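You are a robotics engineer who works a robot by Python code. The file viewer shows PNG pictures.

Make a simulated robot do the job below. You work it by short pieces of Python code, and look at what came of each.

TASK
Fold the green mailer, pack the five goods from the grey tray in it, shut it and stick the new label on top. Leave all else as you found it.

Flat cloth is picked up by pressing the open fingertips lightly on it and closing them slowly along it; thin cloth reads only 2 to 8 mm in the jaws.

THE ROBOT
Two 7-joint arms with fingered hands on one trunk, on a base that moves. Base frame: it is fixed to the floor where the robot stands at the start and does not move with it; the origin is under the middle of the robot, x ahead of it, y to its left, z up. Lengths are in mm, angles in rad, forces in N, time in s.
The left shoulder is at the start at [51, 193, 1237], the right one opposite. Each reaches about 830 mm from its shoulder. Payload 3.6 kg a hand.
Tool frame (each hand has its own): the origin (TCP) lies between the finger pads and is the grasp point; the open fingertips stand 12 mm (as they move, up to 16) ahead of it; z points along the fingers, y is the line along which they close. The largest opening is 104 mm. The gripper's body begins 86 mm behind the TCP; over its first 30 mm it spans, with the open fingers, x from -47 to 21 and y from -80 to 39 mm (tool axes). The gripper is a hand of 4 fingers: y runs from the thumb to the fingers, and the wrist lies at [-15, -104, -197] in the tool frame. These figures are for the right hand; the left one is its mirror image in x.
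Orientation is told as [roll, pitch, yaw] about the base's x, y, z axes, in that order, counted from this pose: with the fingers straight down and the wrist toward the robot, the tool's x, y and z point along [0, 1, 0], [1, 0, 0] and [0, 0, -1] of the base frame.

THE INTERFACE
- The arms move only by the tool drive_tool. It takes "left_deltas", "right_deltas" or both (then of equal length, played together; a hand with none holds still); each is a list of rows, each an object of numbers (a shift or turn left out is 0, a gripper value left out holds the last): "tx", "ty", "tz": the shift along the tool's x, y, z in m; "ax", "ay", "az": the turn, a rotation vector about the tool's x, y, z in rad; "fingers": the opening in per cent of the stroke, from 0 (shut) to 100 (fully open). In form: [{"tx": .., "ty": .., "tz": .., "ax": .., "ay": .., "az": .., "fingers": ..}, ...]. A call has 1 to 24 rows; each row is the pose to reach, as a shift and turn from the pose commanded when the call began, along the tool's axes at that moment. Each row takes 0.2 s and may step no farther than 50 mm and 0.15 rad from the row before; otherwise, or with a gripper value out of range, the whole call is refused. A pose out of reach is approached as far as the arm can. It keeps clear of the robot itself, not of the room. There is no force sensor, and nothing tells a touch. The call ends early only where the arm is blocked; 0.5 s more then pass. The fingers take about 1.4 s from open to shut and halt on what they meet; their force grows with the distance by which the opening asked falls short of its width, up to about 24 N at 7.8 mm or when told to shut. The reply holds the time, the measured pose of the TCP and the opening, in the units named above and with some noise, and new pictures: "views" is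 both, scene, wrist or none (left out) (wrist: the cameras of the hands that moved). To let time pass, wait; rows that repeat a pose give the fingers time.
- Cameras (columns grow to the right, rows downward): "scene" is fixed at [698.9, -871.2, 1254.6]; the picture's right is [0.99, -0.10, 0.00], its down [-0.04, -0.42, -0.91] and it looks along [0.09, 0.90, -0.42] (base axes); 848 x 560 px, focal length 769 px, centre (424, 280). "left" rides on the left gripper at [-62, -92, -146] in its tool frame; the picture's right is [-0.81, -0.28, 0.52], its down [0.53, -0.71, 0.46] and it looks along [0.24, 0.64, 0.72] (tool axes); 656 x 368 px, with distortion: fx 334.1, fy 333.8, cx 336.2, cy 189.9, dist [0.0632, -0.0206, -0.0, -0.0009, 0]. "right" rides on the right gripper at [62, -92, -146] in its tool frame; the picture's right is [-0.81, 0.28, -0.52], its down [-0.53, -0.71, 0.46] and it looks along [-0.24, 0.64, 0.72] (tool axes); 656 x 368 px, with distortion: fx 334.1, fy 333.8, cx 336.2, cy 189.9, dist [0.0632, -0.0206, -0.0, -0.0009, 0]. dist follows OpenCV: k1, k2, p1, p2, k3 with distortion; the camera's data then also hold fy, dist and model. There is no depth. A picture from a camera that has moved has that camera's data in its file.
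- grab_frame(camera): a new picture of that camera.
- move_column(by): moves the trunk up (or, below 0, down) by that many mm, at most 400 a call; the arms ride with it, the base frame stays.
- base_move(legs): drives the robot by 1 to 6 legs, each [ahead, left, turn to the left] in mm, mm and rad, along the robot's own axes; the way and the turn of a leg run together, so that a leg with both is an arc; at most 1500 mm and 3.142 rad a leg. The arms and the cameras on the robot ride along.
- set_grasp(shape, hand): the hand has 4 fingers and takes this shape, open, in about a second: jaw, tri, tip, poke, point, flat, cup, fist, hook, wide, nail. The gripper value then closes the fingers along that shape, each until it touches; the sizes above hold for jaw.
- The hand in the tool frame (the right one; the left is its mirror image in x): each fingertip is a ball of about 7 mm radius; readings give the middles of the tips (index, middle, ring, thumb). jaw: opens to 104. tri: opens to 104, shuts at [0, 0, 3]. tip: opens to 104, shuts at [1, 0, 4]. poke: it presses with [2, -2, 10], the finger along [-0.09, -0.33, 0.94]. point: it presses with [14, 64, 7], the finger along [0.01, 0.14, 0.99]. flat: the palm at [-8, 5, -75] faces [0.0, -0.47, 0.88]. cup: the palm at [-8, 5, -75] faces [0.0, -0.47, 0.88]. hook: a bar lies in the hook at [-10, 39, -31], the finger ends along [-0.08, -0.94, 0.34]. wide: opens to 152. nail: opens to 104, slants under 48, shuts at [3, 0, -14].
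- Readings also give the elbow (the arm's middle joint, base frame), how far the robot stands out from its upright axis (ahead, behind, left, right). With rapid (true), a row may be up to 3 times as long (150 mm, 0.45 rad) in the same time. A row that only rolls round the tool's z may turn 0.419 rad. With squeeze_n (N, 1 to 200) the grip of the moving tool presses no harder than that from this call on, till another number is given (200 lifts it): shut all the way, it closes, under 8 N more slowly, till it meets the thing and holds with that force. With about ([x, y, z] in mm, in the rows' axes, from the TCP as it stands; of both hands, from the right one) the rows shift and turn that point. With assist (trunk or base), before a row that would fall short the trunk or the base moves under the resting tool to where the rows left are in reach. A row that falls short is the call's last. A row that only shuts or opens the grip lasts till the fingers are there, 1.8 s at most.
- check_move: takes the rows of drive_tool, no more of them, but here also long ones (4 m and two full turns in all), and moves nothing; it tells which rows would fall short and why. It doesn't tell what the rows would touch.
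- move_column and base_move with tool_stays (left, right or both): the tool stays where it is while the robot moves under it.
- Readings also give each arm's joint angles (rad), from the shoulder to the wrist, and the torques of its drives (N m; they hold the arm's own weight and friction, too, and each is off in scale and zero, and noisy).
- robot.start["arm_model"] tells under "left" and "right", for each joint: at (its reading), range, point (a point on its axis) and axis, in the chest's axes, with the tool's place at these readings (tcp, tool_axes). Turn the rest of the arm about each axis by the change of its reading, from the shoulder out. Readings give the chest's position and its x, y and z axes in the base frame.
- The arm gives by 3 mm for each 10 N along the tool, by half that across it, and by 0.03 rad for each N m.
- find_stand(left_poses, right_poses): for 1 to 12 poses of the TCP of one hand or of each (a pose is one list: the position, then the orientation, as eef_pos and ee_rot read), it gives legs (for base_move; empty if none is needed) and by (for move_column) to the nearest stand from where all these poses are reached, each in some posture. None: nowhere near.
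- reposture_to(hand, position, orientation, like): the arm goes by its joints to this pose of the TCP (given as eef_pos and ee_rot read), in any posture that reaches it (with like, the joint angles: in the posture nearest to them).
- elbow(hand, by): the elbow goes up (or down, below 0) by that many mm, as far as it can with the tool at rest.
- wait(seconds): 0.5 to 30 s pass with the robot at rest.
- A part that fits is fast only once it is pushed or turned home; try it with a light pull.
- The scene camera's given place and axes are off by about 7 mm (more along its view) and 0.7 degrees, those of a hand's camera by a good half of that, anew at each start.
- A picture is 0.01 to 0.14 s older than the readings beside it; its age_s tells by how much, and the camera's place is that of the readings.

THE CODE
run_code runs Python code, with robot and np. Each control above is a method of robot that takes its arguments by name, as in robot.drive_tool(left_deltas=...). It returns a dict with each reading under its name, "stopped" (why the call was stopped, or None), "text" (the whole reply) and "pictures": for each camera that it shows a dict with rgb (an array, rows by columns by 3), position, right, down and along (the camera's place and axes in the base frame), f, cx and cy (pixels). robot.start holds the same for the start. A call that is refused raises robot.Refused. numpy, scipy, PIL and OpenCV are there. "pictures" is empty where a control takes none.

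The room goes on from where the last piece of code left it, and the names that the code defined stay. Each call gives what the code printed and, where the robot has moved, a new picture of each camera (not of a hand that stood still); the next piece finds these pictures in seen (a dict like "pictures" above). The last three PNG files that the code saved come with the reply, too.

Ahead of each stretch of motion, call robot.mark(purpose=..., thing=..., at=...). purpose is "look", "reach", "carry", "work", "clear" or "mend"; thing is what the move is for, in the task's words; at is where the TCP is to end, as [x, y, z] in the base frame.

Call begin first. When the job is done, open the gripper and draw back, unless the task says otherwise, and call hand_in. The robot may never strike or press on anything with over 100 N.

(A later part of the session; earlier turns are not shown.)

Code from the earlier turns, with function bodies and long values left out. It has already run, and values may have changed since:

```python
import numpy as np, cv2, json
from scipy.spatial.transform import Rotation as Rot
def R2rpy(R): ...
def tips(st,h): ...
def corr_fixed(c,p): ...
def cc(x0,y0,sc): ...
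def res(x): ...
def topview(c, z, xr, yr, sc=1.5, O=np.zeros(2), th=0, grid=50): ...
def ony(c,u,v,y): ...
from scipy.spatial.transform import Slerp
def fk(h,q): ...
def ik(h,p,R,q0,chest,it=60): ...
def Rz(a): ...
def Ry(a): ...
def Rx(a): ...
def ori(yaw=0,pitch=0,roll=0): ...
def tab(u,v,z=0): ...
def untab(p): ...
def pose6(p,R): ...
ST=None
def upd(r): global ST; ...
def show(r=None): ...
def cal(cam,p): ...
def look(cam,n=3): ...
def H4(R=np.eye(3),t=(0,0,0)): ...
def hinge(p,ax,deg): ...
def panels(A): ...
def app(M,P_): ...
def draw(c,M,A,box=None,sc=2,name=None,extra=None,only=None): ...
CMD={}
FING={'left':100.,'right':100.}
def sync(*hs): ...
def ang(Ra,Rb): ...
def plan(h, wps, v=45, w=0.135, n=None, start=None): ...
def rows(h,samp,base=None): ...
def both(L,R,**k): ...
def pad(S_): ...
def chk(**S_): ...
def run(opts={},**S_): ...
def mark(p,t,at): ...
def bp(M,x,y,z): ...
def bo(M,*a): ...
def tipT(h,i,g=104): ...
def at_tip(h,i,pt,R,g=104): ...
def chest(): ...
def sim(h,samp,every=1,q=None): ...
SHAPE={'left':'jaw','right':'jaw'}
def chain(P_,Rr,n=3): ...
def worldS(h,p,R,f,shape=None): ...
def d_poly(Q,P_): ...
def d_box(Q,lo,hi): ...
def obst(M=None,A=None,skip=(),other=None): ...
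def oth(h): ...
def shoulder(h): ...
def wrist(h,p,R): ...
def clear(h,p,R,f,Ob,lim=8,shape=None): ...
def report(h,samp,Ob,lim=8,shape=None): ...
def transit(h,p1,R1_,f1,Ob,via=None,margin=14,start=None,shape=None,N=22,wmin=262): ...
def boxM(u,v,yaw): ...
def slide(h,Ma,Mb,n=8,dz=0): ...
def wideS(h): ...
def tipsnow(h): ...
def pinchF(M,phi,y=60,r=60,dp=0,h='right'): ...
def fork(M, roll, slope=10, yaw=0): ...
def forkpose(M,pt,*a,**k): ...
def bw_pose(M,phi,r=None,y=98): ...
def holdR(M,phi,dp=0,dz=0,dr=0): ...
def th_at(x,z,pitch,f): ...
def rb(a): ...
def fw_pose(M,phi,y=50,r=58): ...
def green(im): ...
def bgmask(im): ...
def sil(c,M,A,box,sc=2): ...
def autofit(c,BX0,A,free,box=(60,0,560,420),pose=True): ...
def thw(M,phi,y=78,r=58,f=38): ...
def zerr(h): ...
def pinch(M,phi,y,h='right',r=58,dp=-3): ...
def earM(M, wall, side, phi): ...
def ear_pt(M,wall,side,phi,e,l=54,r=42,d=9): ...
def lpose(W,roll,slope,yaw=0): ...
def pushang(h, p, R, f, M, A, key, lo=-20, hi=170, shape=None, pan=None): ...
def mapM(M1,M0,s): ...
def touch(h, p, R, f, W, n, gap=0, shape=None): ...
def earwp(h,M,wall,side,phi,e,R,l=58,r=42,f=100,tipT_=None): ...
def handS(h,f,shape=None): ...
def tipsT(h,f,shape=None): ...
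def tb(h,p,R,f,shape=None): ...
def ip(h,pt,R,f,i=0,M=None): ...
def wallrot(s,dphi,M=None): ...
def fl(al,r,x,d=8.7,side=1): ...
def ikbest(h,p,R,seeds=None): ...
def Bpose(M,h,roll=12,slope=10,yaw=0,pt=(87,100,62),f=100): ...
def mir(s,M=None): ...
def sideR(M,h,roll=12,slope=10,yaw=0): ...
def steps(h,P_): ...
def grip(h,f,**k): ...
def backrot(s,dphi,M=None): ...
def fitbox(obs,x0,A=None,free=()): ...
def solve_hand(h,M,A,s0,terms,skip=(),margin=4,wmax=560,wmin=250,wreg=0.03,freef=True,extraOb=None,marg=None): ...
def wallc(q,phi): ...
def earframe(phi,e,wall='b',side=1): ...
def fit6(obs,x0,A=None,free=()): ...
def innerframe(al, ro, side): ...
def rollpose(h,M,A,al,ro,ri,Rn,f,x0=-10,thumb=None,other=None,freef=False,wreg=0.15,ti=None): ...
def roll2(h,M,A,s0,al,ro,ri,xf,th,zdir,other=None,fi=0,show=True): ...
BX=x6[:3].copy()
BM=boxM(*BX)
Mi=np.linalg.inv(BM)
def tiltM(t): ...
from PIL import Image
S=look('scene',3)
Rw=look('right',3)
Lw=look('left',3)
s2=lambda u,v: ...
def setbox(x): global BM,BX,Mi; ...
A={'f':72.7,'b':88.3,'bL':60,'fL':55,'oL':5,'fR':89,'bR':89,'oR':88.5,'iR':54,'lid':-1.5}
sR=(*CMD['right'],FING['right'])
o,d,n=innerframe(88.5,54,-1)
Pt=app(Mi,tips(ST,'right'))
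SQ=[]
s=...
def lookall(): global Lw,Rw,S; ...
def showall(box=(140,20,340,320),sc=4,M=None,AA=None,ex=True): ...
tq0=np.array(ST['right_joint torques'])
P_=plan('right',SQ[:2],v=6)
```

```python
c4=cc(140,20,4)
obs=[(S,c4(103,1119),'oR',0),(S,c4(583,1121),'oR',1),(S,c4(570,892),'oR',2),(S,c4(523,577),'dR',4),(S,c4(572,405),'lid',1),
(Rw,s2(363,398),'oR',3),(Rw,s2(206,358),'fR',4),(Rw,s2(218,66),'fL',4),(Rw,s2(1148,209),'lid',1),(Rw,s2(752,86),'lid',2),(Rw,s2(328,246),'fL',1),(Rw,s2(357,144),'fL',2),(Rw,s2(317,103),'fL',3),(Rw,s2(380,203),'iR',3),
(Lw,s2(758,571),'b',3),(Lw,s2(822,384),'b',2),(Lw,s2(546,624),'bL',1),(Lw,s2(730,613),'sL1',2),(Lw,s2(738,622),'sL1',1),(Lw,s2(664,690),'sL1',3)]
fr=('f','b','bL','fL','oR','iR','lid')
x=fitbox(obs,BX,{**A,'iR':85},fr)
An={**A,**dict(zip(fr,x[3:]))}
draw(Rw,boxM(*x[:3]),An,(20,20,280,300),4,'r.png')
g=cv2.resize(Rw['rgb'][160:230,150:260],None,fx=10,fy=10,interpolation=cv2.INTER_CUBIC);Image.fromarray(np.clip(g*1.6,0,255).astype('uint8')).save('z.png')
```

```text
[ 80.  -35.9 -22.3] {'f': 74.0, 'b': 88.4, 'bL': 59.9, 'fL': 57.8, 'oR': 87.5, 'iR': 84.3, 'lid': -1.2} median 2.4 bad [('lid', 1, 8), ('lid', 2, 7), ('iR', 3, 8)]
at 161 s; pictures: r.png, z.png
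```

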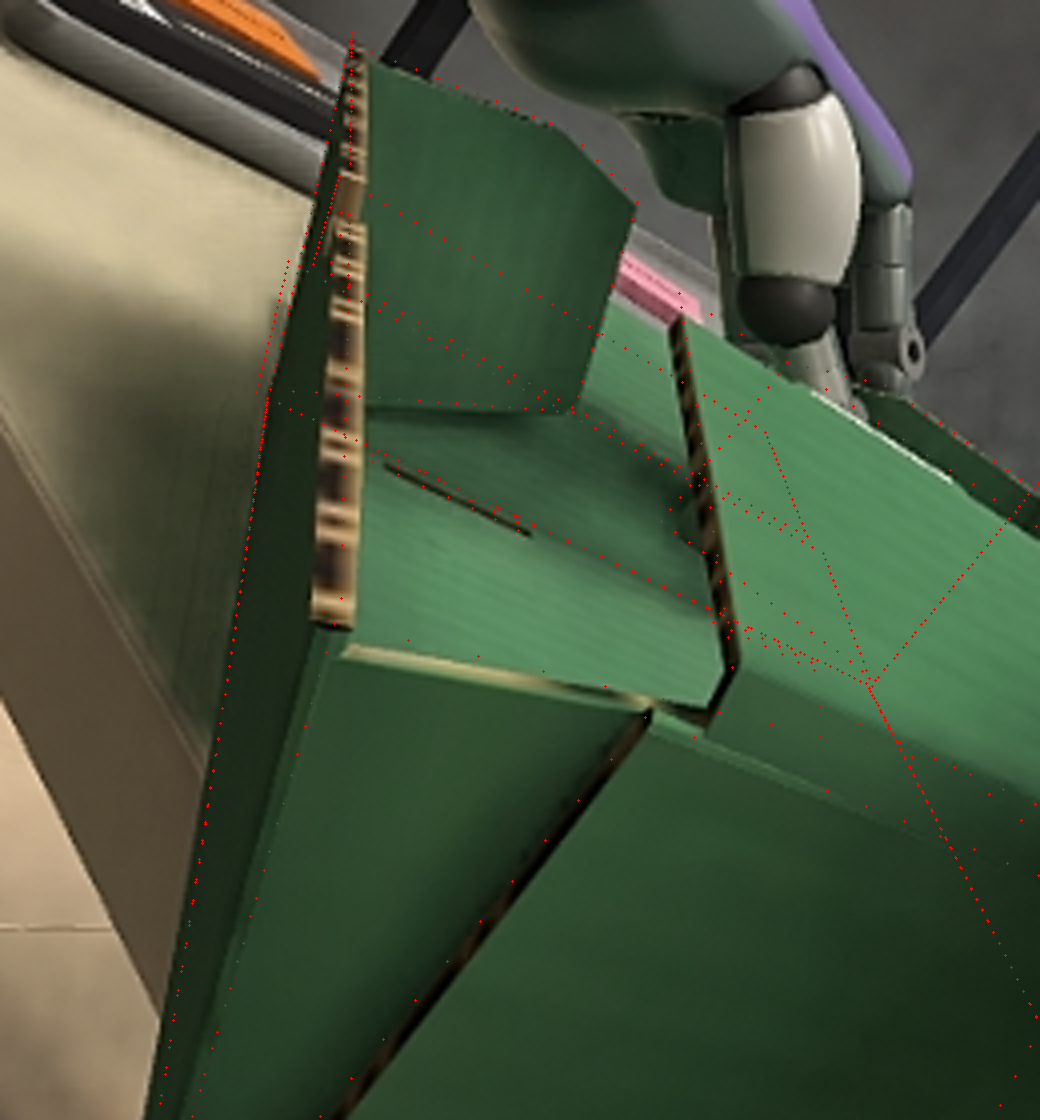

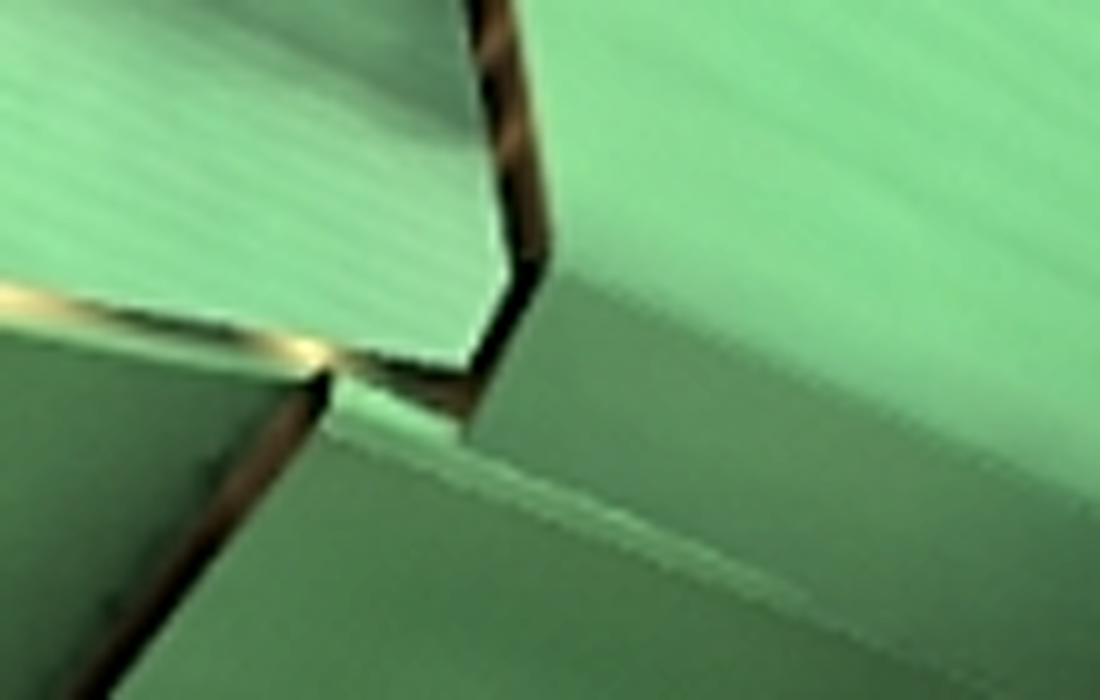

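```python
setbox([80,-36,-22.3]);A.update(f=73.7,iR=84,oR=88,fL=57)
print(untab(shoulder('right')),untab(shoulder('left')))
print('left',clear('left',*CMD['left'],0,obst(BM,A),5))
am=robot.start['arm_model']['right'];print([j['range'] for j in am['joints']] if 'joints' in am else am.keys())
print(tipsT('right',100,'wide'),tipsT('right',100,'jaw'))
def two(h,pi,pt,lean,shape,M=None,f=None):
    # index tip at pi, thumb tip toward pt (box frame); lean: z_tool reference direction
    M=BM if M is None else M;pi=np.array(pi,float);pt=np.array(pt,float);D=np.linalg.norm(pi-pt)
    if f is None:
        fs=np.linspace(0,100,201);ds=[np.linalg.norm(np.subtract(*tipsT(h,a,shape)[[0,3]])) for a in fs];f=float(np.interp(D,ds,fs))
    T=tipsT(h,f,shape);a=T[0]-T[3];a/=np.linalg.norm(a);b=np.array([0,0,1.]);b-=a*(a@b);b/=np.linalg.norm(b)
    c=(pi-pt)/D;d=np.array(lean,float);d-=c*(c@d);d/=np.linalg.norm(d)
    R=M[:3,:3]@np.array([c,d,np.cross(c,d)]).T@np.array([a,b,np.cross(a,b)])
    return bp(M,*pi)-R@T[0],R,f
for ly in (0.1,0.3,0.6,1.0,1.6):
  for ty in (-70,-100):
    s=two('right',(22,-75,100),(-115,ty,62),(0,ly,-1),'wide')
    print(ly,ty,'f%.0f'%s[2],clear('right',*s,obst(BM,A,other=oth('left')),15,'wide'),ikbest('right',s[0],s[1],[ST['right_joint angles']]))
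```

```text
[-354.30461895 -235.27141702  351.15099572] [-353.31379395  149.92123206  351.15099572]
left W334 bL:f0_9 -2
dict_keys(['at', 'range', 'point', 'axis', 'slides', 'tcp', 'tool_axes'])
[[  6.   82.  -13.5]
 [-11.   82.  -12. ]
 [-28.   80.  -14. ]
 [  0.  -83.  -15. ]] [[  6.   59.    3.5]
 [-11.   59.5   4. ]
 [-28.   60.    0. ]
 [  0.  -60.    2. ]]
0.1 -70 f84 W274 f:th_6 2, iR:f1_9 2 [ 0.52 -0.15 -0.66  2.29 -0.85 -1.66  0.71] e0/0.00 m0.23 j4 W274 elb[-328. -170.   46.]
0.1 -100 f86 W229 f:th_6 0, fR:th_6 9, iR:f1_9 2 [ 0.5  -0.03 -0.58  2.41 -0.57 -1.61  0.57] e0/0.00 m0.10 j4 W229 elb[-334. -212.   39.]
0.3 -70 f84 W239 f:th_6 1, bR:f2_9 14, oR:f2_9 12, iR:f2_9 -1 [ 0.48 -0.03 -0.63  2.38 -0.65 -1.56  0.87] e0/0.00 m0.13 j4 W239 elb[-340. -210.   39.]
0.3 -100 f86 W205 f:th_6 -1, fR:th_6 6, bR:f2_9 13, oR:f2_9 12, iR:f2_9 -1 [ 0.48  0.12 -0.52  2.47 -0.33 -1.51  0.75] e0/0.00 m0.05 j4 W205 elb[-340. -259.   39.]
0.6 -70 f84 W212 f:th_6 -1, bR:f2_9 10, oR:f2_8 9, iR:f2_9 -7 [ 0.4   0.15 -0.56  2.44 -0.42 -1.33  1.09] e0/0.00 m0.07 j4 W212 elb[-363. -267.   40.]
0.6 -100 f86 W197 f:th_6 -3, fR:th_6 2, bR:f2_9 10, oR:f2_8 10, iR:f2_9 -8 [ 0.4   0.27 -0.41  2.48 -0.06 -1.25  0.91] e0/0.00 m0.03 j4 W197 elb[-363. -306.   46.]
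1.0 -70 f84 W215 f:th_6 -2, fR:th_4 12, bR:f2_7 8, oR:f2_6 5, iR:f1_9 -8 [ 0.27  0.21 -0.42  2.43 -0.23 -0.98  1.17] e0/0.00 m0.08 j4 W215 elb[-404. -288.   46.]
1.0 -100 f86 W214 f:th_6 -5, fR:th_6 -2, bR:f2_7 7, oR:f2_6 6, iR:f1_9 -8 [ 0.28  0.29 -0.26  2.43  0.21 -0.96  0.88] e0/0.00 m0.08 j4 W214 elb[-397. -317.   52.]
1.6 -70 f84 W241 f:th_5 -7, fR:th_3 2, bR:f2_6 3, oR:f2_5 -3, iR:f2_5 -9 [ 0.15  0.16 -0.27  2.36  0.06 -0.65  1.04] e0/0.00 m0.15 j4 W241 elb[-438. -277.   52.]
1.6 -100 f86 W247 f:th_6 -7, fR:th_5 -5, bR:f2_6 2, oR:f2_5 -2, iR:f2_6 -8 [ 0.21  0.28 -0.15  2.34  0.53 -0.72  0.73] e0/0.00 m0.17 j4 W247 elb[-418. -317.   56.]
at 161 s; pictures: none, as the robot has not moved
```

```python
def piv(h,s0,R1,f1,pi1=None,n=10,shape=None,via=None):
    # pivot about the index tip (world point kept or moved linearly); via: optional list of (t,R)
    p0,R0_,f0=s0;a0=p0+R0_@tipsT(h,f0,shape)[0];a1=a0 if pi1 is None else pi1
    ts=[0]+[v[0] for v in via or []]+[1];sl=Slerp(ts,Rot.from_matrix(np.array([R0_]+[v[1] for v in via or []]+[R1])))
    out=[]
    for t in np.linspace(0,1,n+1)[1:]:
        R=sl(t).as_matrix();f=f0+(f1-f0)*t;out.append((a0+(a1-a0)*t-R@tipsT(h,f,shape)[0],R,f))
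    return out
sR=(*CMD['right'],FING['right'])
I0=np.array([22,-73,96.5])
w1=two('right',I0,(-50,-160,84),(0.12,0,-1),'jaw',f=100)
w2=two('right',I0,(-95,-96,100),(0,-.12,-1),'jaw',f=100)
print(ang(sR[1],w1[1]),ang(w1[1],w2[1]))
P_=piv('right',sR,w2[1],100,bp(BM,*I0),n=13,via=[(.5,w1[1])])
Ob=obst(BM,{**A,'iR':86},other=oth('left'))
for s in P_: print(tb('right',*s),clear('right',*s,Ob,15))
print(steps('right',P_));sim('right',P_,2);chk(right=P_)
print('wide',tb('right',P_[-1][0],P_[-1][1],100,'wide'),clear('right',P_[-1][0],P_[-1][1],100,Ob,25,'wide'))
```

```text
0.6382159957196591 0.7003082611125591
[[22, -73, 95], [36, -81, 96], [50, -91, 101], [-7, -139, 48]] W265 fR:th_9 13, oR:th_9 8, iR:f0_9 -1
[[22, -73, 95], [36, -81, 96], [49, -91, 101], [-13, -143, 53]] W248 oR:th_9 12, iR:f0_9 -0
[[22, -73, 96], [36, -82, 96], [49, -92, 101], [-20, -146, 59]] W236 iR:f0_9 -0
[[22, -73, 96], [35, -83, 97], [48, -93, 102], [-26, -148, 66]] W228 iR:f0_9 -0
[[22, -73, 96], [35, -83, 97], [47, -94, 102], [-33, -150, 73]] W227 iR:f0_9 -0
[[22, -73, 96], [35, -84, 97], [47, -95, 102], [-39, -151, 81]] W231 iR:f0_9 -0
[[22, -73, 96], [34, -85, 97], [45, -96, 102], [-47, -149, 86]] W234 iR:f0_9 0
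[[22, -73, 96], [33, -86, 97], [43, -99, 103], [-57, -143, 88]] W235 oR:th_9 14, iR:f0_9 0
[[22, -73, 96], [31, -87, 97], [40, -101, 103], [-66, -136, 90]] W240 fR:th_9 12, oR:th_9 9, iR:f0_9 0
[[22, -73, 96], [30, -88, 97], [37, -103, 103], [-75, -127, 93]] W250 fR:th_9 9, oR:th_9 7, iR:f0_9 0
[[22, -73, 96], [28, -89, 98], [34, -104, 103], [-82, -118, 95]] W263 fR:th_9 10, oR:th_9 10, iR:f0_9 0
[[22, -73, 96], [27, -89, 98], [31, -105, 104], [-89, -107, 98]] W280 iR:f0_9 1
[[22, -73, 96], [25, -90, 98], [28, -106, 104], [-95, -96, 100]] W300 iR:f0_9 1
(np.float64(6.5), np.float64(0.108))
  1 [ 0.42  0.47 -0.15  2.28  0.73 -0.82 -0.28] e0 m0.23 j4 elb [-351. -371.   69.] wr [-105. -266.  179.]
  3 [ 0.53  0.44 -0.21  2.36  0.51 -1.13 -0.04] e0 m0.15 j4 elb [-321. -362.   67.] wr [-105. -241.  218.]
  5 [ 0.72  0.48 -0.36  2.39  0.41 -1.43  0.2 ] e0 m0.12 j4 elb [-270. -369.   81.] wr [ -98. -214.  254.]
  7 [ 0.96  0.54 -0.58  2.38  0.4  -1.66  0.49] e0 m0.14 j4 elb [-215. -383.  113.] wr [ -90. -182.  280.]
  9 [ 1.17  0.57 -0.85  2.37  0.35 -1.82  0.86] e0 m0.14 j4 elb [-173. -385.  145.] wr [ -96. -145.  287.]
  11 [ 1.48  0.57 -1.18  2.31  0.49 -1.95  1.31] e0 m0.06 j6 elb [-119. -381.  204.] wr [ -94. -108.  295.]
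  13 [ 1.94  0.5  -1.61  2.21  0.84 -1.88  1.83] e0 m0.12 j6 elb [ -70. -359.  308.] wr [-83. -70. 301.]
13 rows: every row is in reach
right fingertips at the last pose, as now bent (base frame): [[548.0, 68.0, 897.0], [548.0, 52.0, 898.0], [550.0, 36.0, 904.0], [464.0, 60.0, 899.0]]
wide [[45, -68, 113], [47, -85, 114], [48, -101, 118], [-118, -97, 117]] W300 lid:f2_9 25, iR:f0_9 17
at 161 s; pictures: scene
```

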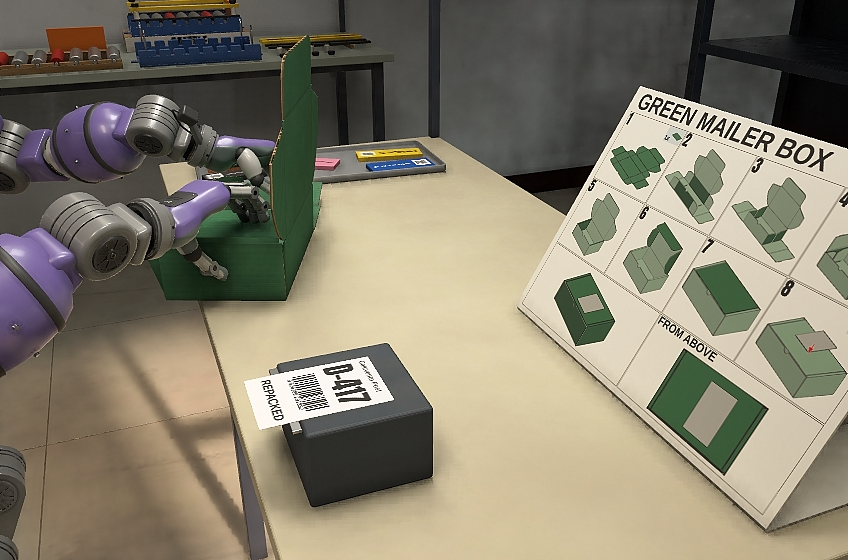

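```python
w1=two('right',I0,(-50,-160,76),(0.1,0.1,-1),'jaw',f=100)
w2=two('right',I0,(-90,-120,92),(0,-.04,-1),'jaw',f=100)
P_=piv('right',sR,w2[1],100,bp(BM,*I0),n=10,via=[(.52,w1[1])])
for s in P_: print(tb('right',*s),clear('right',*s,Ob,15))
print(steps('right',P_));q=sim('right',P_,3)
print('wide',tb('right',P_[-1][0],P_[-1][1],100,'wide'),clear('right',P_[-1][0],P_[-1][1],100,Ob,25,'wide'))
mark('reach','green mailer: front wall, thumb round the corner',P_[-1][0])
ok=run(right=P_)
print(app(Mi,tips(ST,'right')).round(1))
lookall();showall(M=BM,AA=A)
```

```text
[[22, -73, 95], [36, -81, 96], [50, -91, 101], [-8, -139, 48]] W264 fR:th_9 13, oR:th_9 9, iR:f0_9 -1
[[22, -73, 96], [36, -82, 96], [49, -92, 100], [-16, -143, 53]] W247 oR:th_9 13, iR:f0_9 -0
[[22, -73, 96], [36, -82, 96], [49, -93, 100], [-24, -147, 60]] W235 iR:f0_9 -0
[[22, -73, 96], [35, -83, 96], [48, -94, 100], [-32, -149, 67]] W230 iR:f0_9 -0
[[22, -73, 96], [35, -84, 96], [47, -95, 100], [-40, -151, 76]] W231 iR:f0_9 -0
[[22, -73, 96], [34, -85, 96], [45, -97, 100], [-50, -148, 80]] W227 iR:f0_9 0
[[22, -73, 96], [33, -86, 96], [43, -100, 100], [-60, -142, 83]] W225 oR:th_9 12, iR:f0_9 0
[[22, -73, 96], [31, -87, 96], [40, -102, 100], [-70, -136, 86]] W228 fR:th_9 11, oR:th_9 7, iR:f0_9 0
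[[22, -73, 96], [30, -88, 96], [37, -103, 101], [-79, -128, 89]] W237 fR:th_9 7, oR:th_9 4, iR:f0_9 0
[[22, -73, 96], [28, -89, 97], [34, -105, 101], [-88, -119, 92]] W250 f:th_9 11, fR:th_9 8, oR:th_9 9, iR:f0_9 1
(np.float64(6.5), np.float64(0.11))
  1 [ 0.42  0.46 -0.15  2.28  0.72 -0.83 -0.26] e0 m0.23 j4 elb [-351. -370.   68.] wr [-105. -266.  181.]
  4 [ 0.64  0.46 -0.28  2.38  0.47 -1.33  0.15] e0 m0.13 j4 elb [-290. -366.   74.] wr [ -99. -228.  242.]
  7 [ 0.92  0.53 -0.6   2.41  0.33 -1.67  0.63] e0 m0.11 j4 elb [-222. -380.  107.] wr [-101. -178.  275.]
  10 [ 1.28  0.53 -0.98  2.35  0.34 -1.96  1.17] e0 m0.04 j6 elb [-148. -372.  159.] wr [-101. -119.  290.]
wide [[43, -65, 115], [48, -81, 114], [52, -98, 116], [-110, -127, 108]] W250 lid:f2_9 20, dR:f2_9 22, iR:f0_9 18
right err [ 0.2 -1.6  0.4] ang 0.009 gap 101.3 q [ 0.83  0.06 -0.51  2.36 -0.2  -2.    0.43] elb [-233. -241.   62.]
[[  22.5  -73.1   98.5]
 [  30.9  -89.1   98.9]
 [  34.2 -105.4  101.9]
 [ -86.9 -120.6   91.6]]
at 164 s; pictures: scene, right, s.png, r.png, l.png
```

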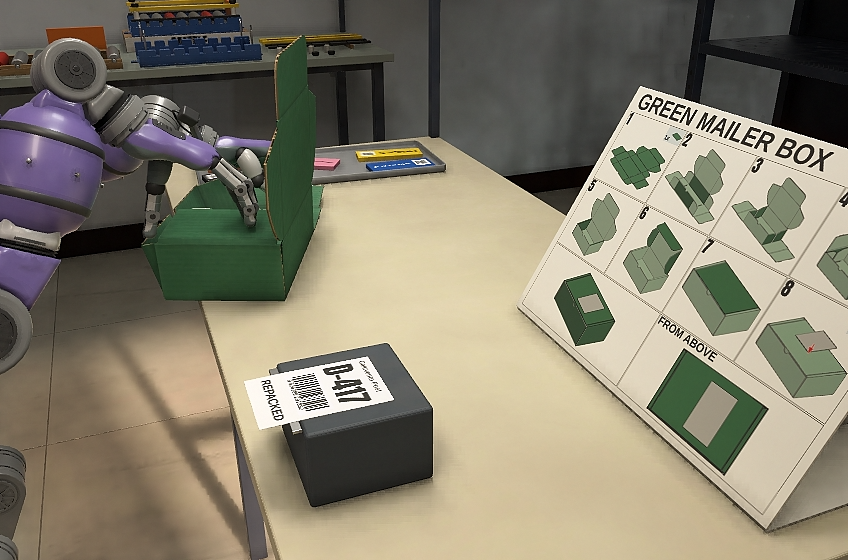

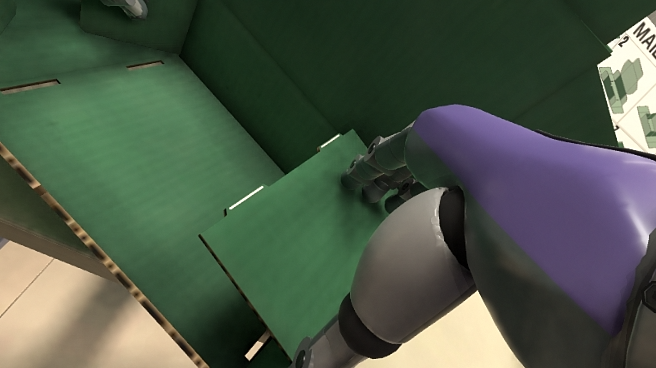

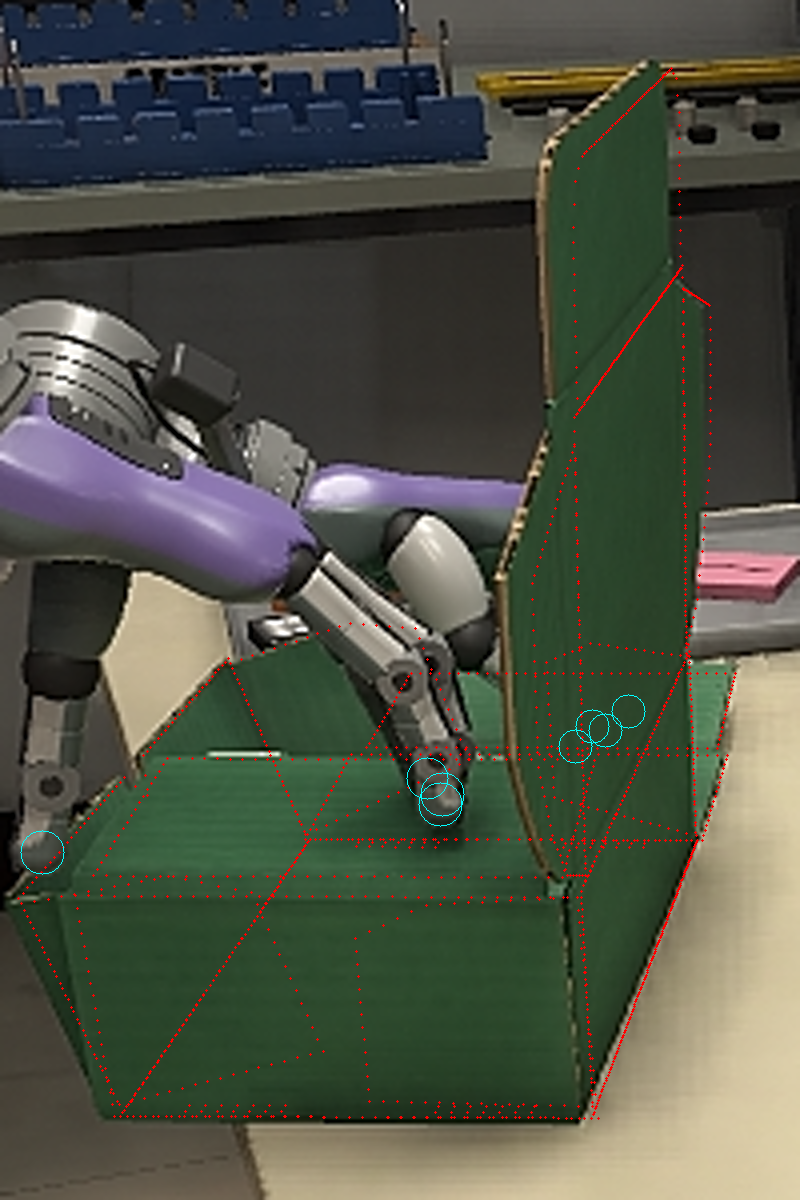

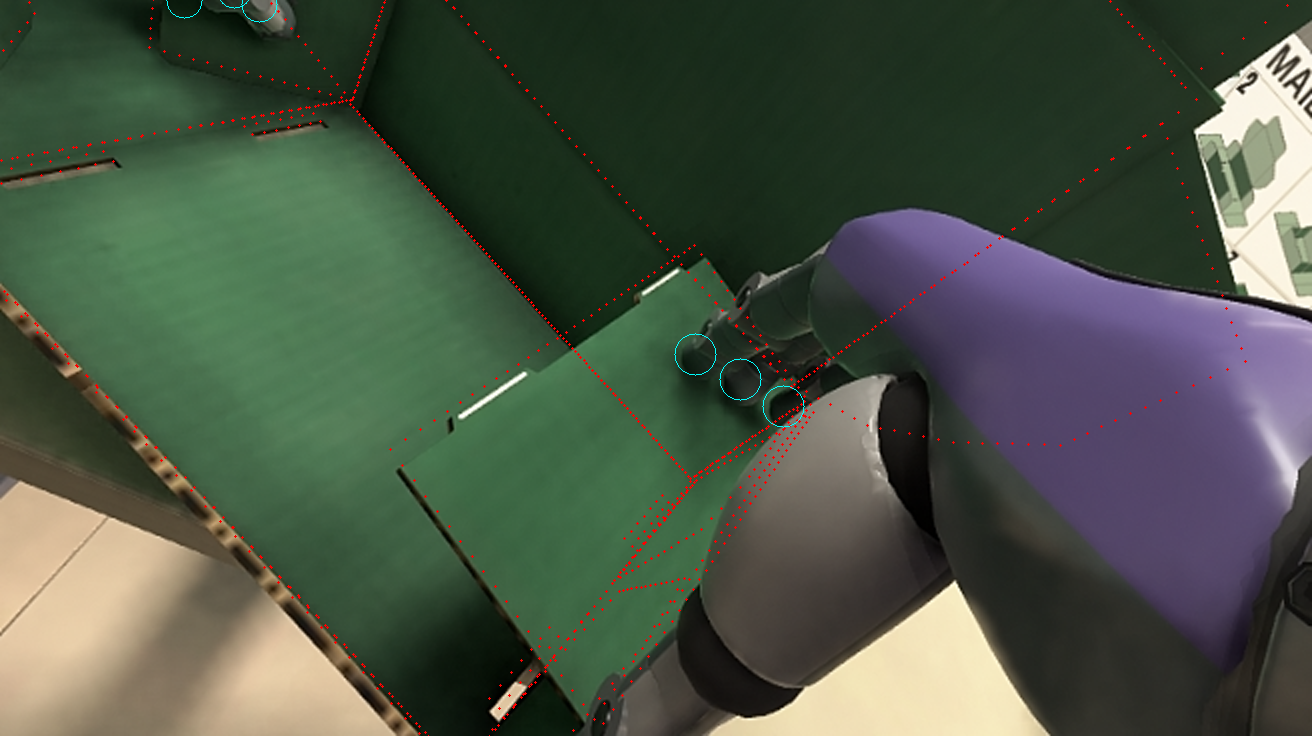

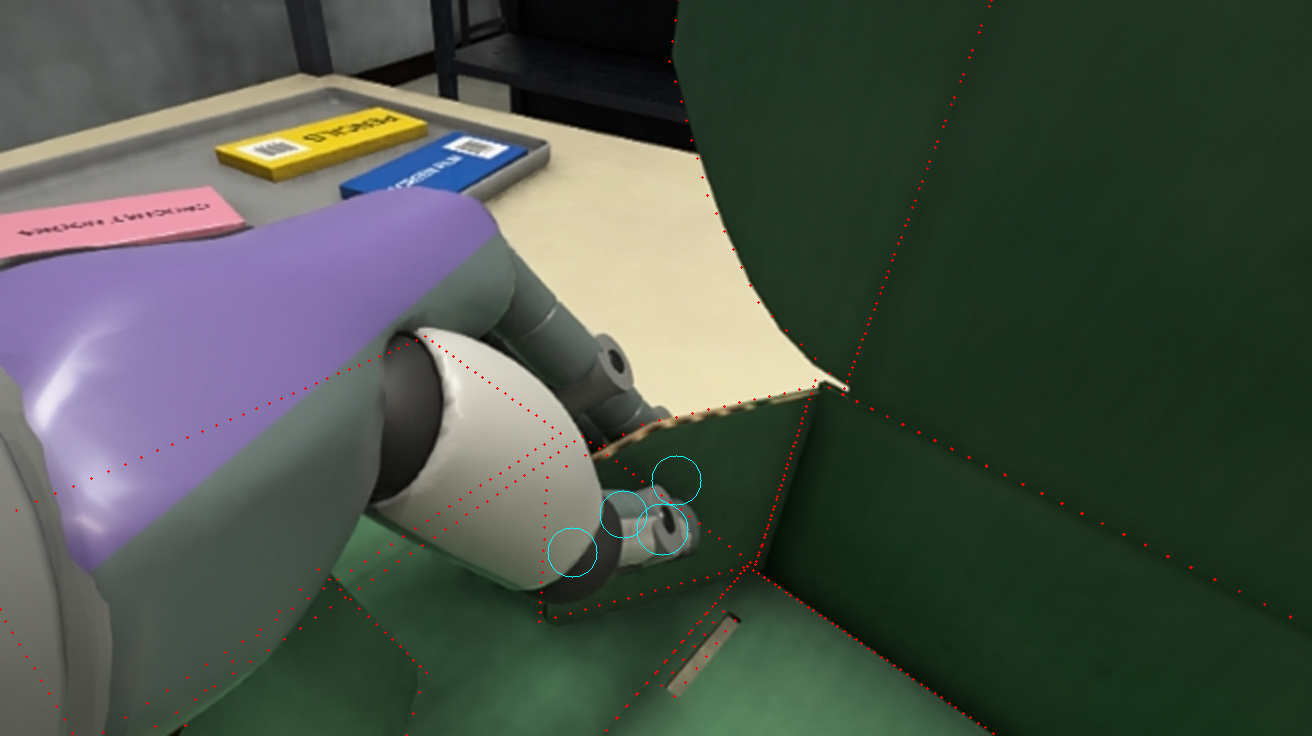

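```python
r=upd(robot.set_grasp(shape='wide',hand='right'));SHAPE['right']='wide';FING['right']=100.
print(r['stopped'],r['right_finger_gap'],r['right_fingertips'],r['right_eef_pos'],CMD['right'][0].round(1))
print(app(Mi,tips(ST,'right')).round(1))
lookall();showall(M=BM,AA={**A,'iR':68,'b':90})
```

```text
None 151.4 [[6.3, 82.4, -13.7], [-11.0, 82.4, -12.3], [-27.5, 82.4, -14.7], [-0.8, -83.1, -14.7]] [510.3, 50.4, 897.0] [509.2  51.7 898.1]
[[  44.   -65.9  114.2]
 [  49.9  -82.2  113.4]
 [  55.3  -97.7  116.3]
 [-109.1 -128.5  106. ]]
at 165 s; pictures: scene, right, s.png, r.png, l.png
```

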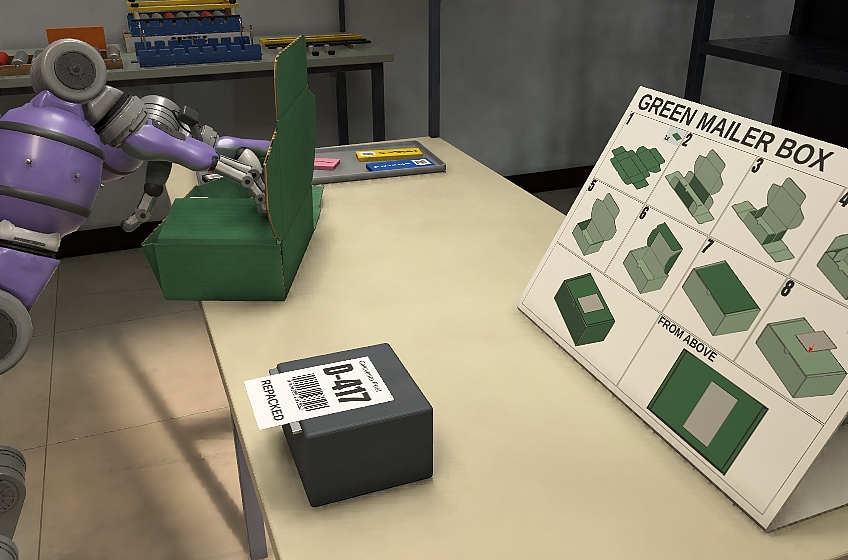

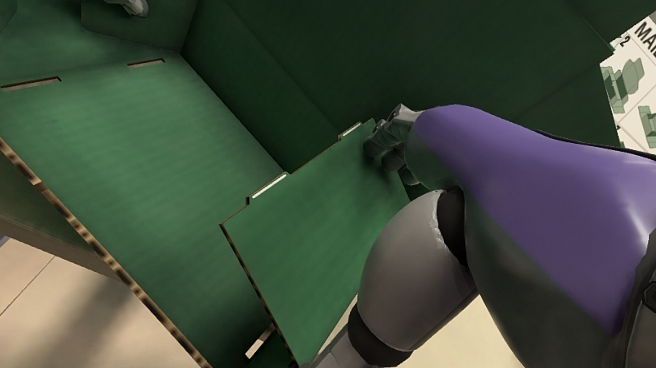

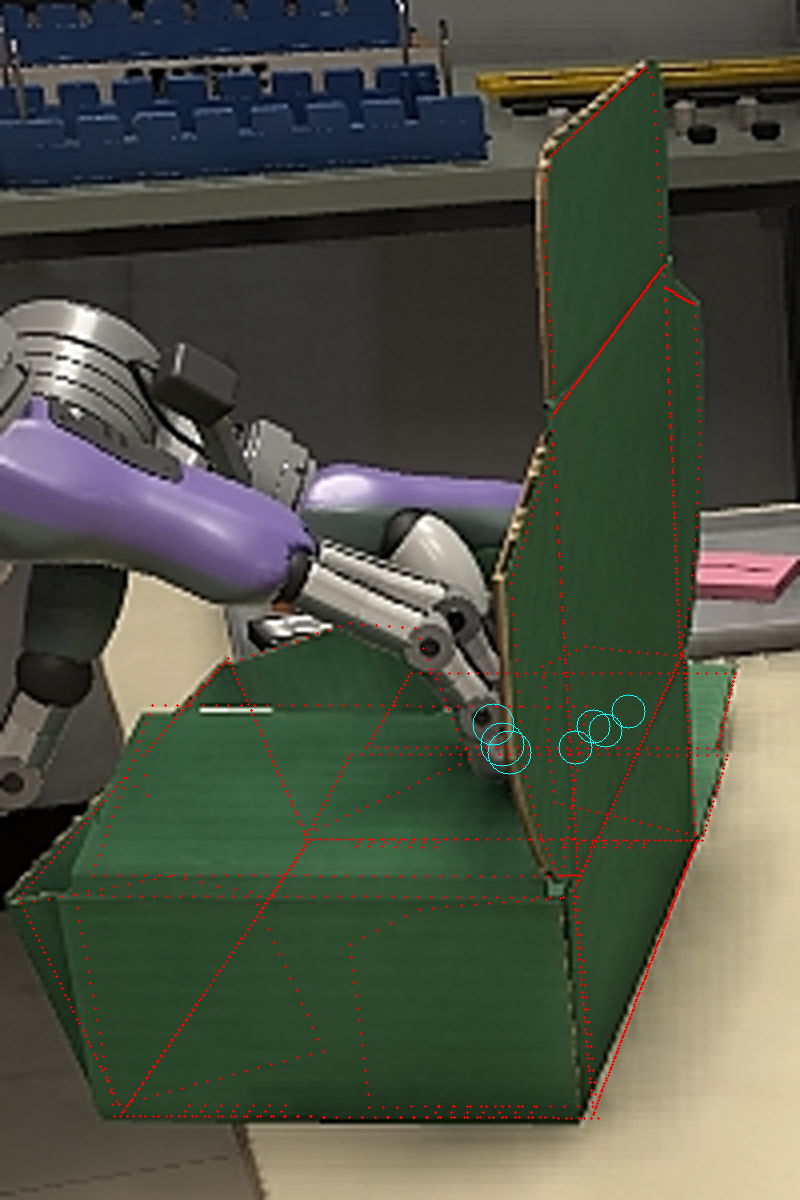

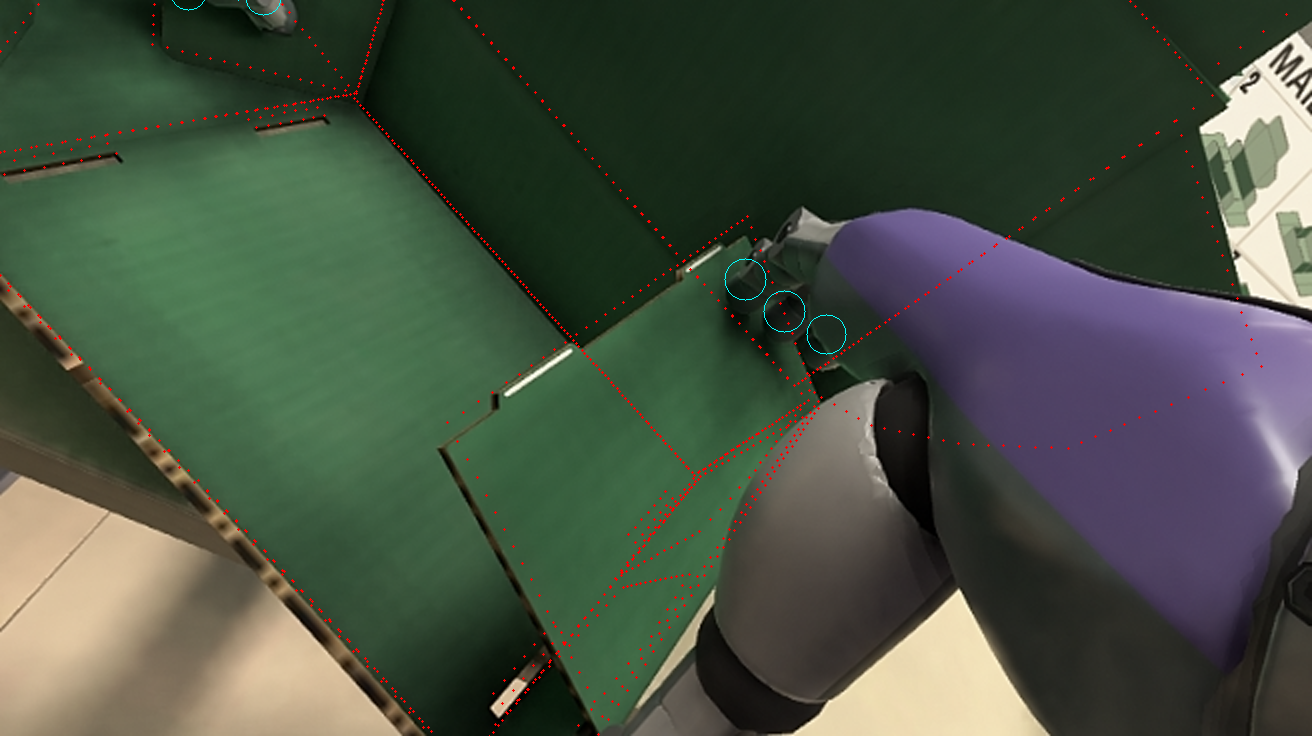

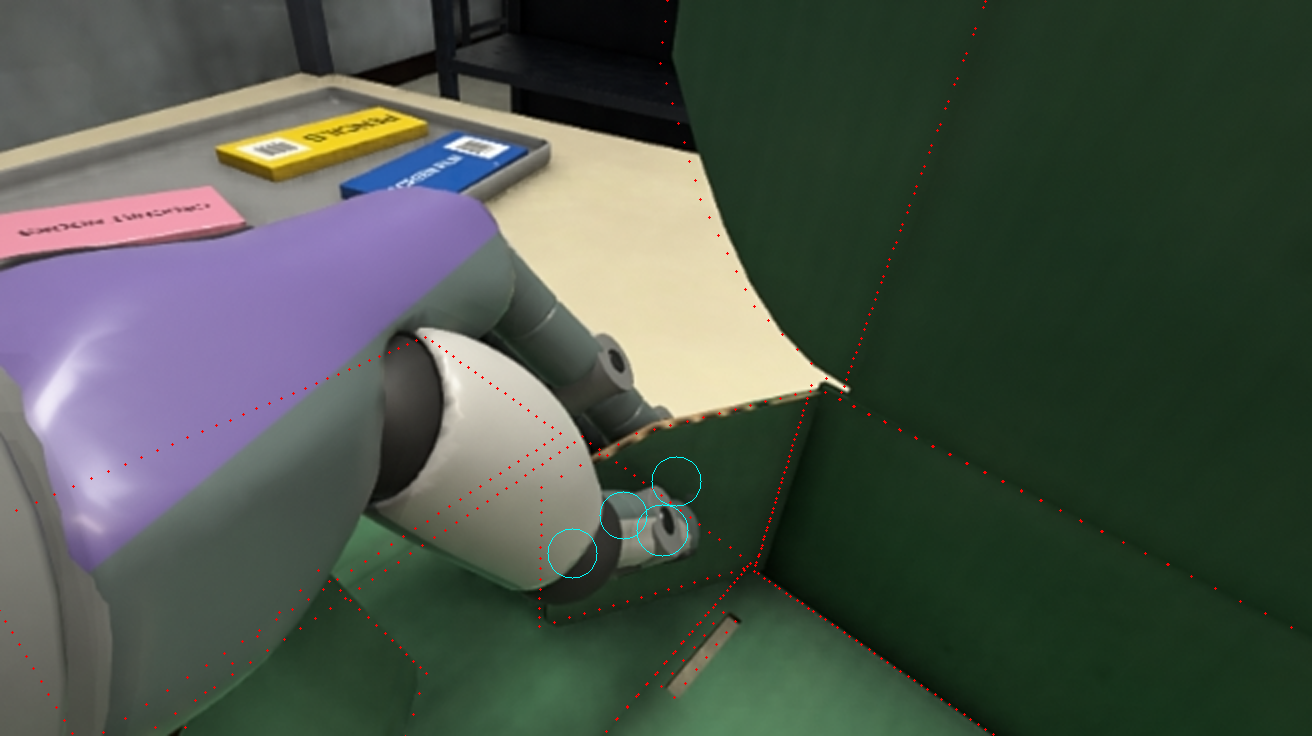

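```python
A.update(b=90,iR=68)
sR=(*CMD['right'],100.)
wa=two('right',(36,-68,110),(-124,-108,84),(0,.05,-1),'wide',f=100)
wb=two('right',(30,-70,107),(-124,-98,60),(0,.08,-1),'wide')
for s in (wa,wb): print(tb('right',*s),s[2],clear('right',*s,obst(BM,{**A,'iR':73},other=oth('left')),20))
for tx in (-92,-88,-86,-84):
    wc=two('right',(16,-71,106),(tx,-96,58),(0,.08,-1),'wide')
    print(tx,tb('right',*wc),'%.0f'%wc[2],pushang('right',*wc,BM,A,'f',60,110),clear('right',*wc,obst(BM,{**A,'iR':75,'f':90},other=oth('left')),20))
print(ikbest('right',wc[0],wc[1],[ST['right_joint angles']]))
```

```text
[[36, -68, 110], [40, -84, 108], [41, -102, 108], [-122, -108, 84]] 100 W236 f:th_7 14, fR:th_7 18, iR:f0_9 0
[[30, -70, 107], [33, -86, 104], [34, -104, 104], [-124, -98, 60]] 98.8410648551878 W236 f:th_6 3, fR:th_6 13, iR:f0_9 -2
-92 [[16, -71, 106], [20, -87, 104], [23, -105, 106], [-92, -96, 58]] 70 (np.float64(86.0), 'th_6') W225 f:th_6 6, fR:th_6 14, oR:th_6 17, iR:f0_9 -0
-88 [[16, -71, 106], [20, -87, 104], [23, -104, 106], [-88, -96, 58]] 67 (np.float64(88.0), 'th_7') W224 f:th_7 3, fR:th_6 12, oR:th_6 15, iR:f0_9 -0
-86 [[16, -71, 106], [20, -87, 104], [23, -104, 106], [-86, -96, 58]] 66 (np.float64(90.0), 'th_7') W224 f:th_7 1, fR:th_6 11, oR:th_6 14, iR:f0_9 -0
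-84 [[16, -71, 106], [21, -87, 104], [23, -104, 106], [-84, -96, 58]] 65 (np.float64(92.0), 'th_9') W224 f:th_9 -1, fR:th_6 10, oR:th_6 13, iR:f0_9 -0
[ 0.47  0.08 -0.63  2.42 -0.63 -1.43  0.65] e0/0.00 m0.09 j4 W224 elb[-345. -244.   38.]
at 165 s; pictures: none, as the robot has not moved
```

```python
wc=two('right',(16,-71,106),(-86,-96,58),(0,.08,-1),'wide')
P1=plan('right',[wa,wb],v=14,w=.11)
P2=piv('right',wb,wc[1],wc[2],bp(BM,16,-71,106),n=6)
print(steps('right',P1+P2),len(P1))
mark('work','green mailer: front wall pressed upright',P2[-1][0])
ok=run(right=P1+P2+[P2[-1]])
print(app(Mi,tips(ST,'right')).round(1))
lookall();showall(box=(120,20,340,320),M=BM,AA={**A,'iR':75,'f':90})
```

```text
(np.float64(8.4), np.float64(0.086)) 4
right err [-0.  -0.4 -0.2] ang 0.008 gap 131.5 q [ 0.6   0.24 -0.75  2.42 -0.58 -1.56  0.83] elb [-308. -289.   49.]
[[  24.8  -71.4  120.2]
 [  29.8  -87.9  119.3]
 [  30.8 -102.6  116.3]
 [ -95.2  -99.1   59.2]]
at 168 s; pictures: scene, right, s.png, r.png, l.png
```

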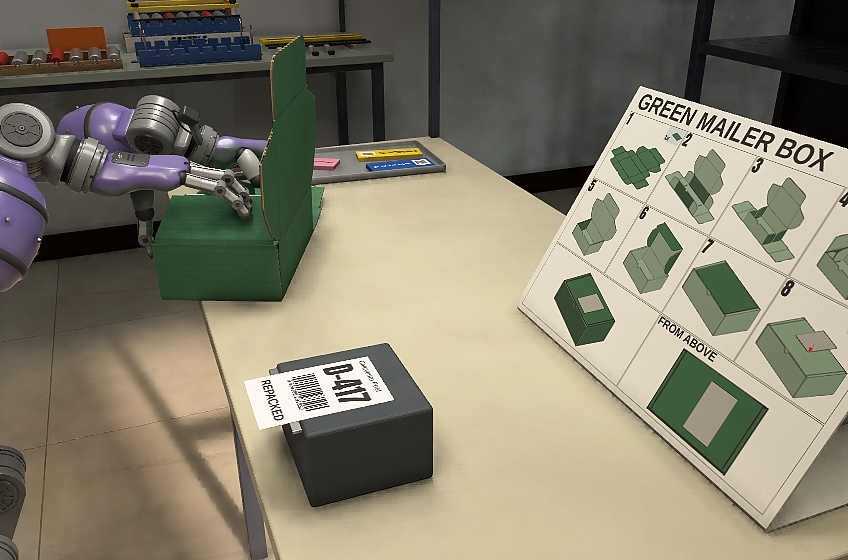

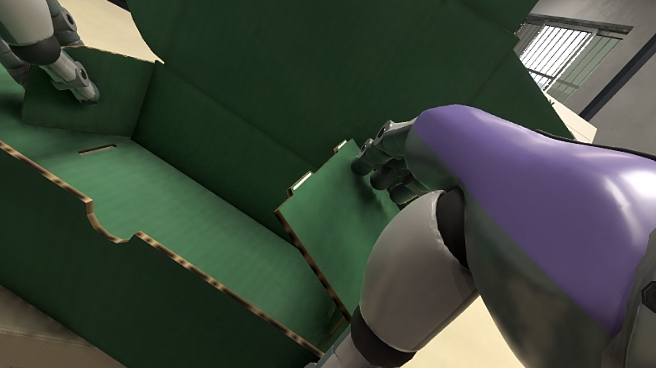

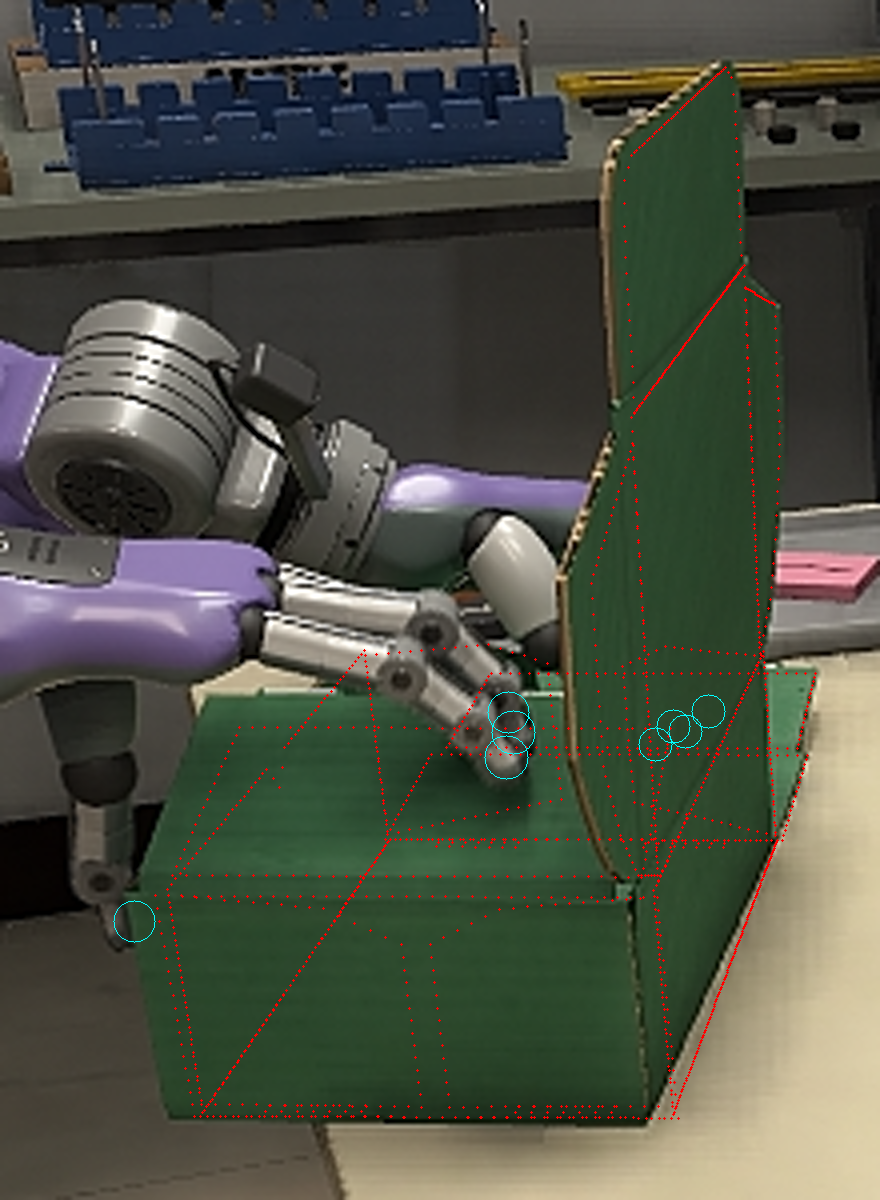

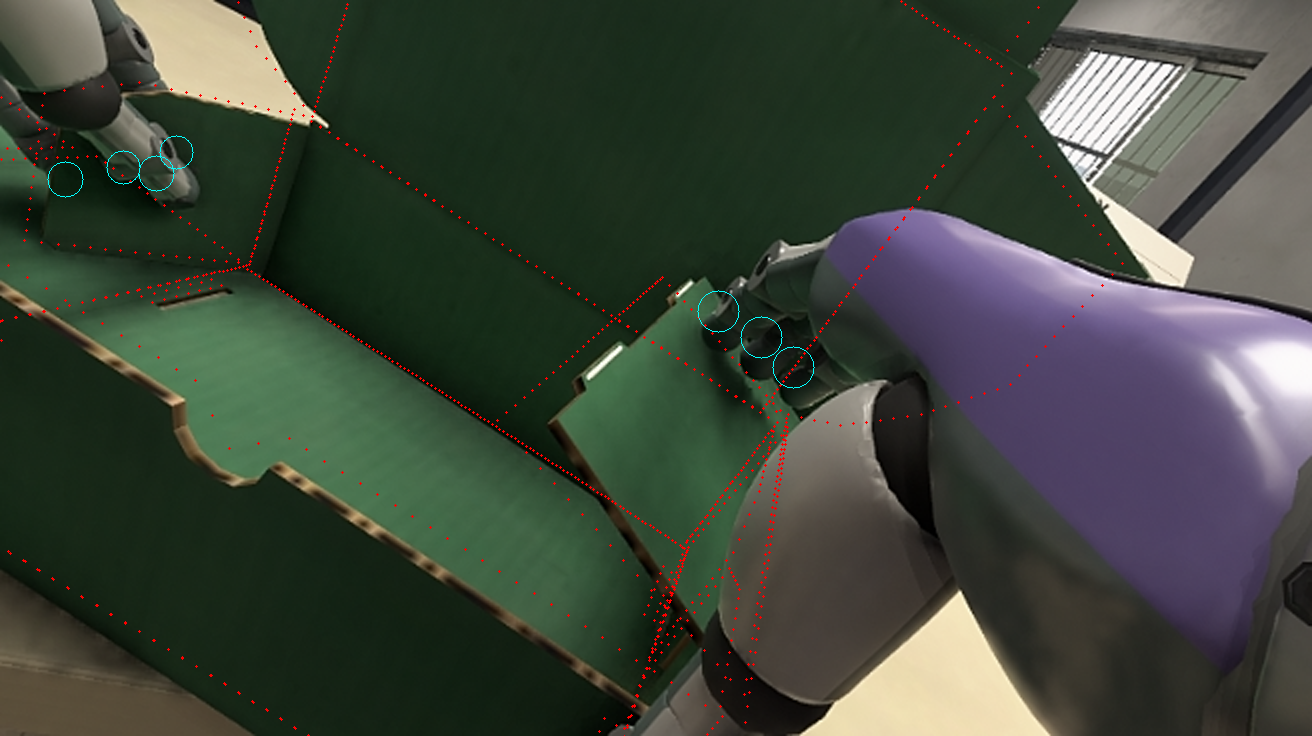

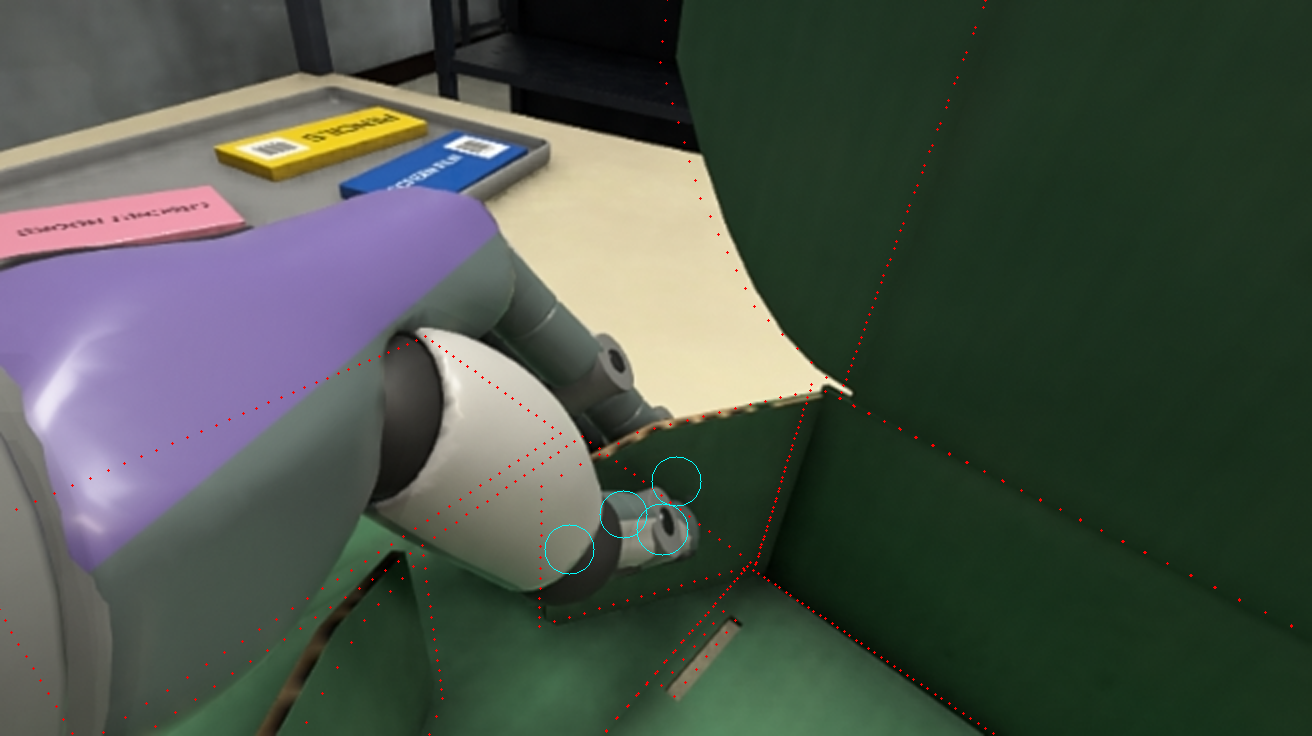

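```python
r=robot.grab_frame(camera='right');print(r['text'][:1800])
```

```text
taken
at 168 s; pictures: none, as the robot has not moved
```

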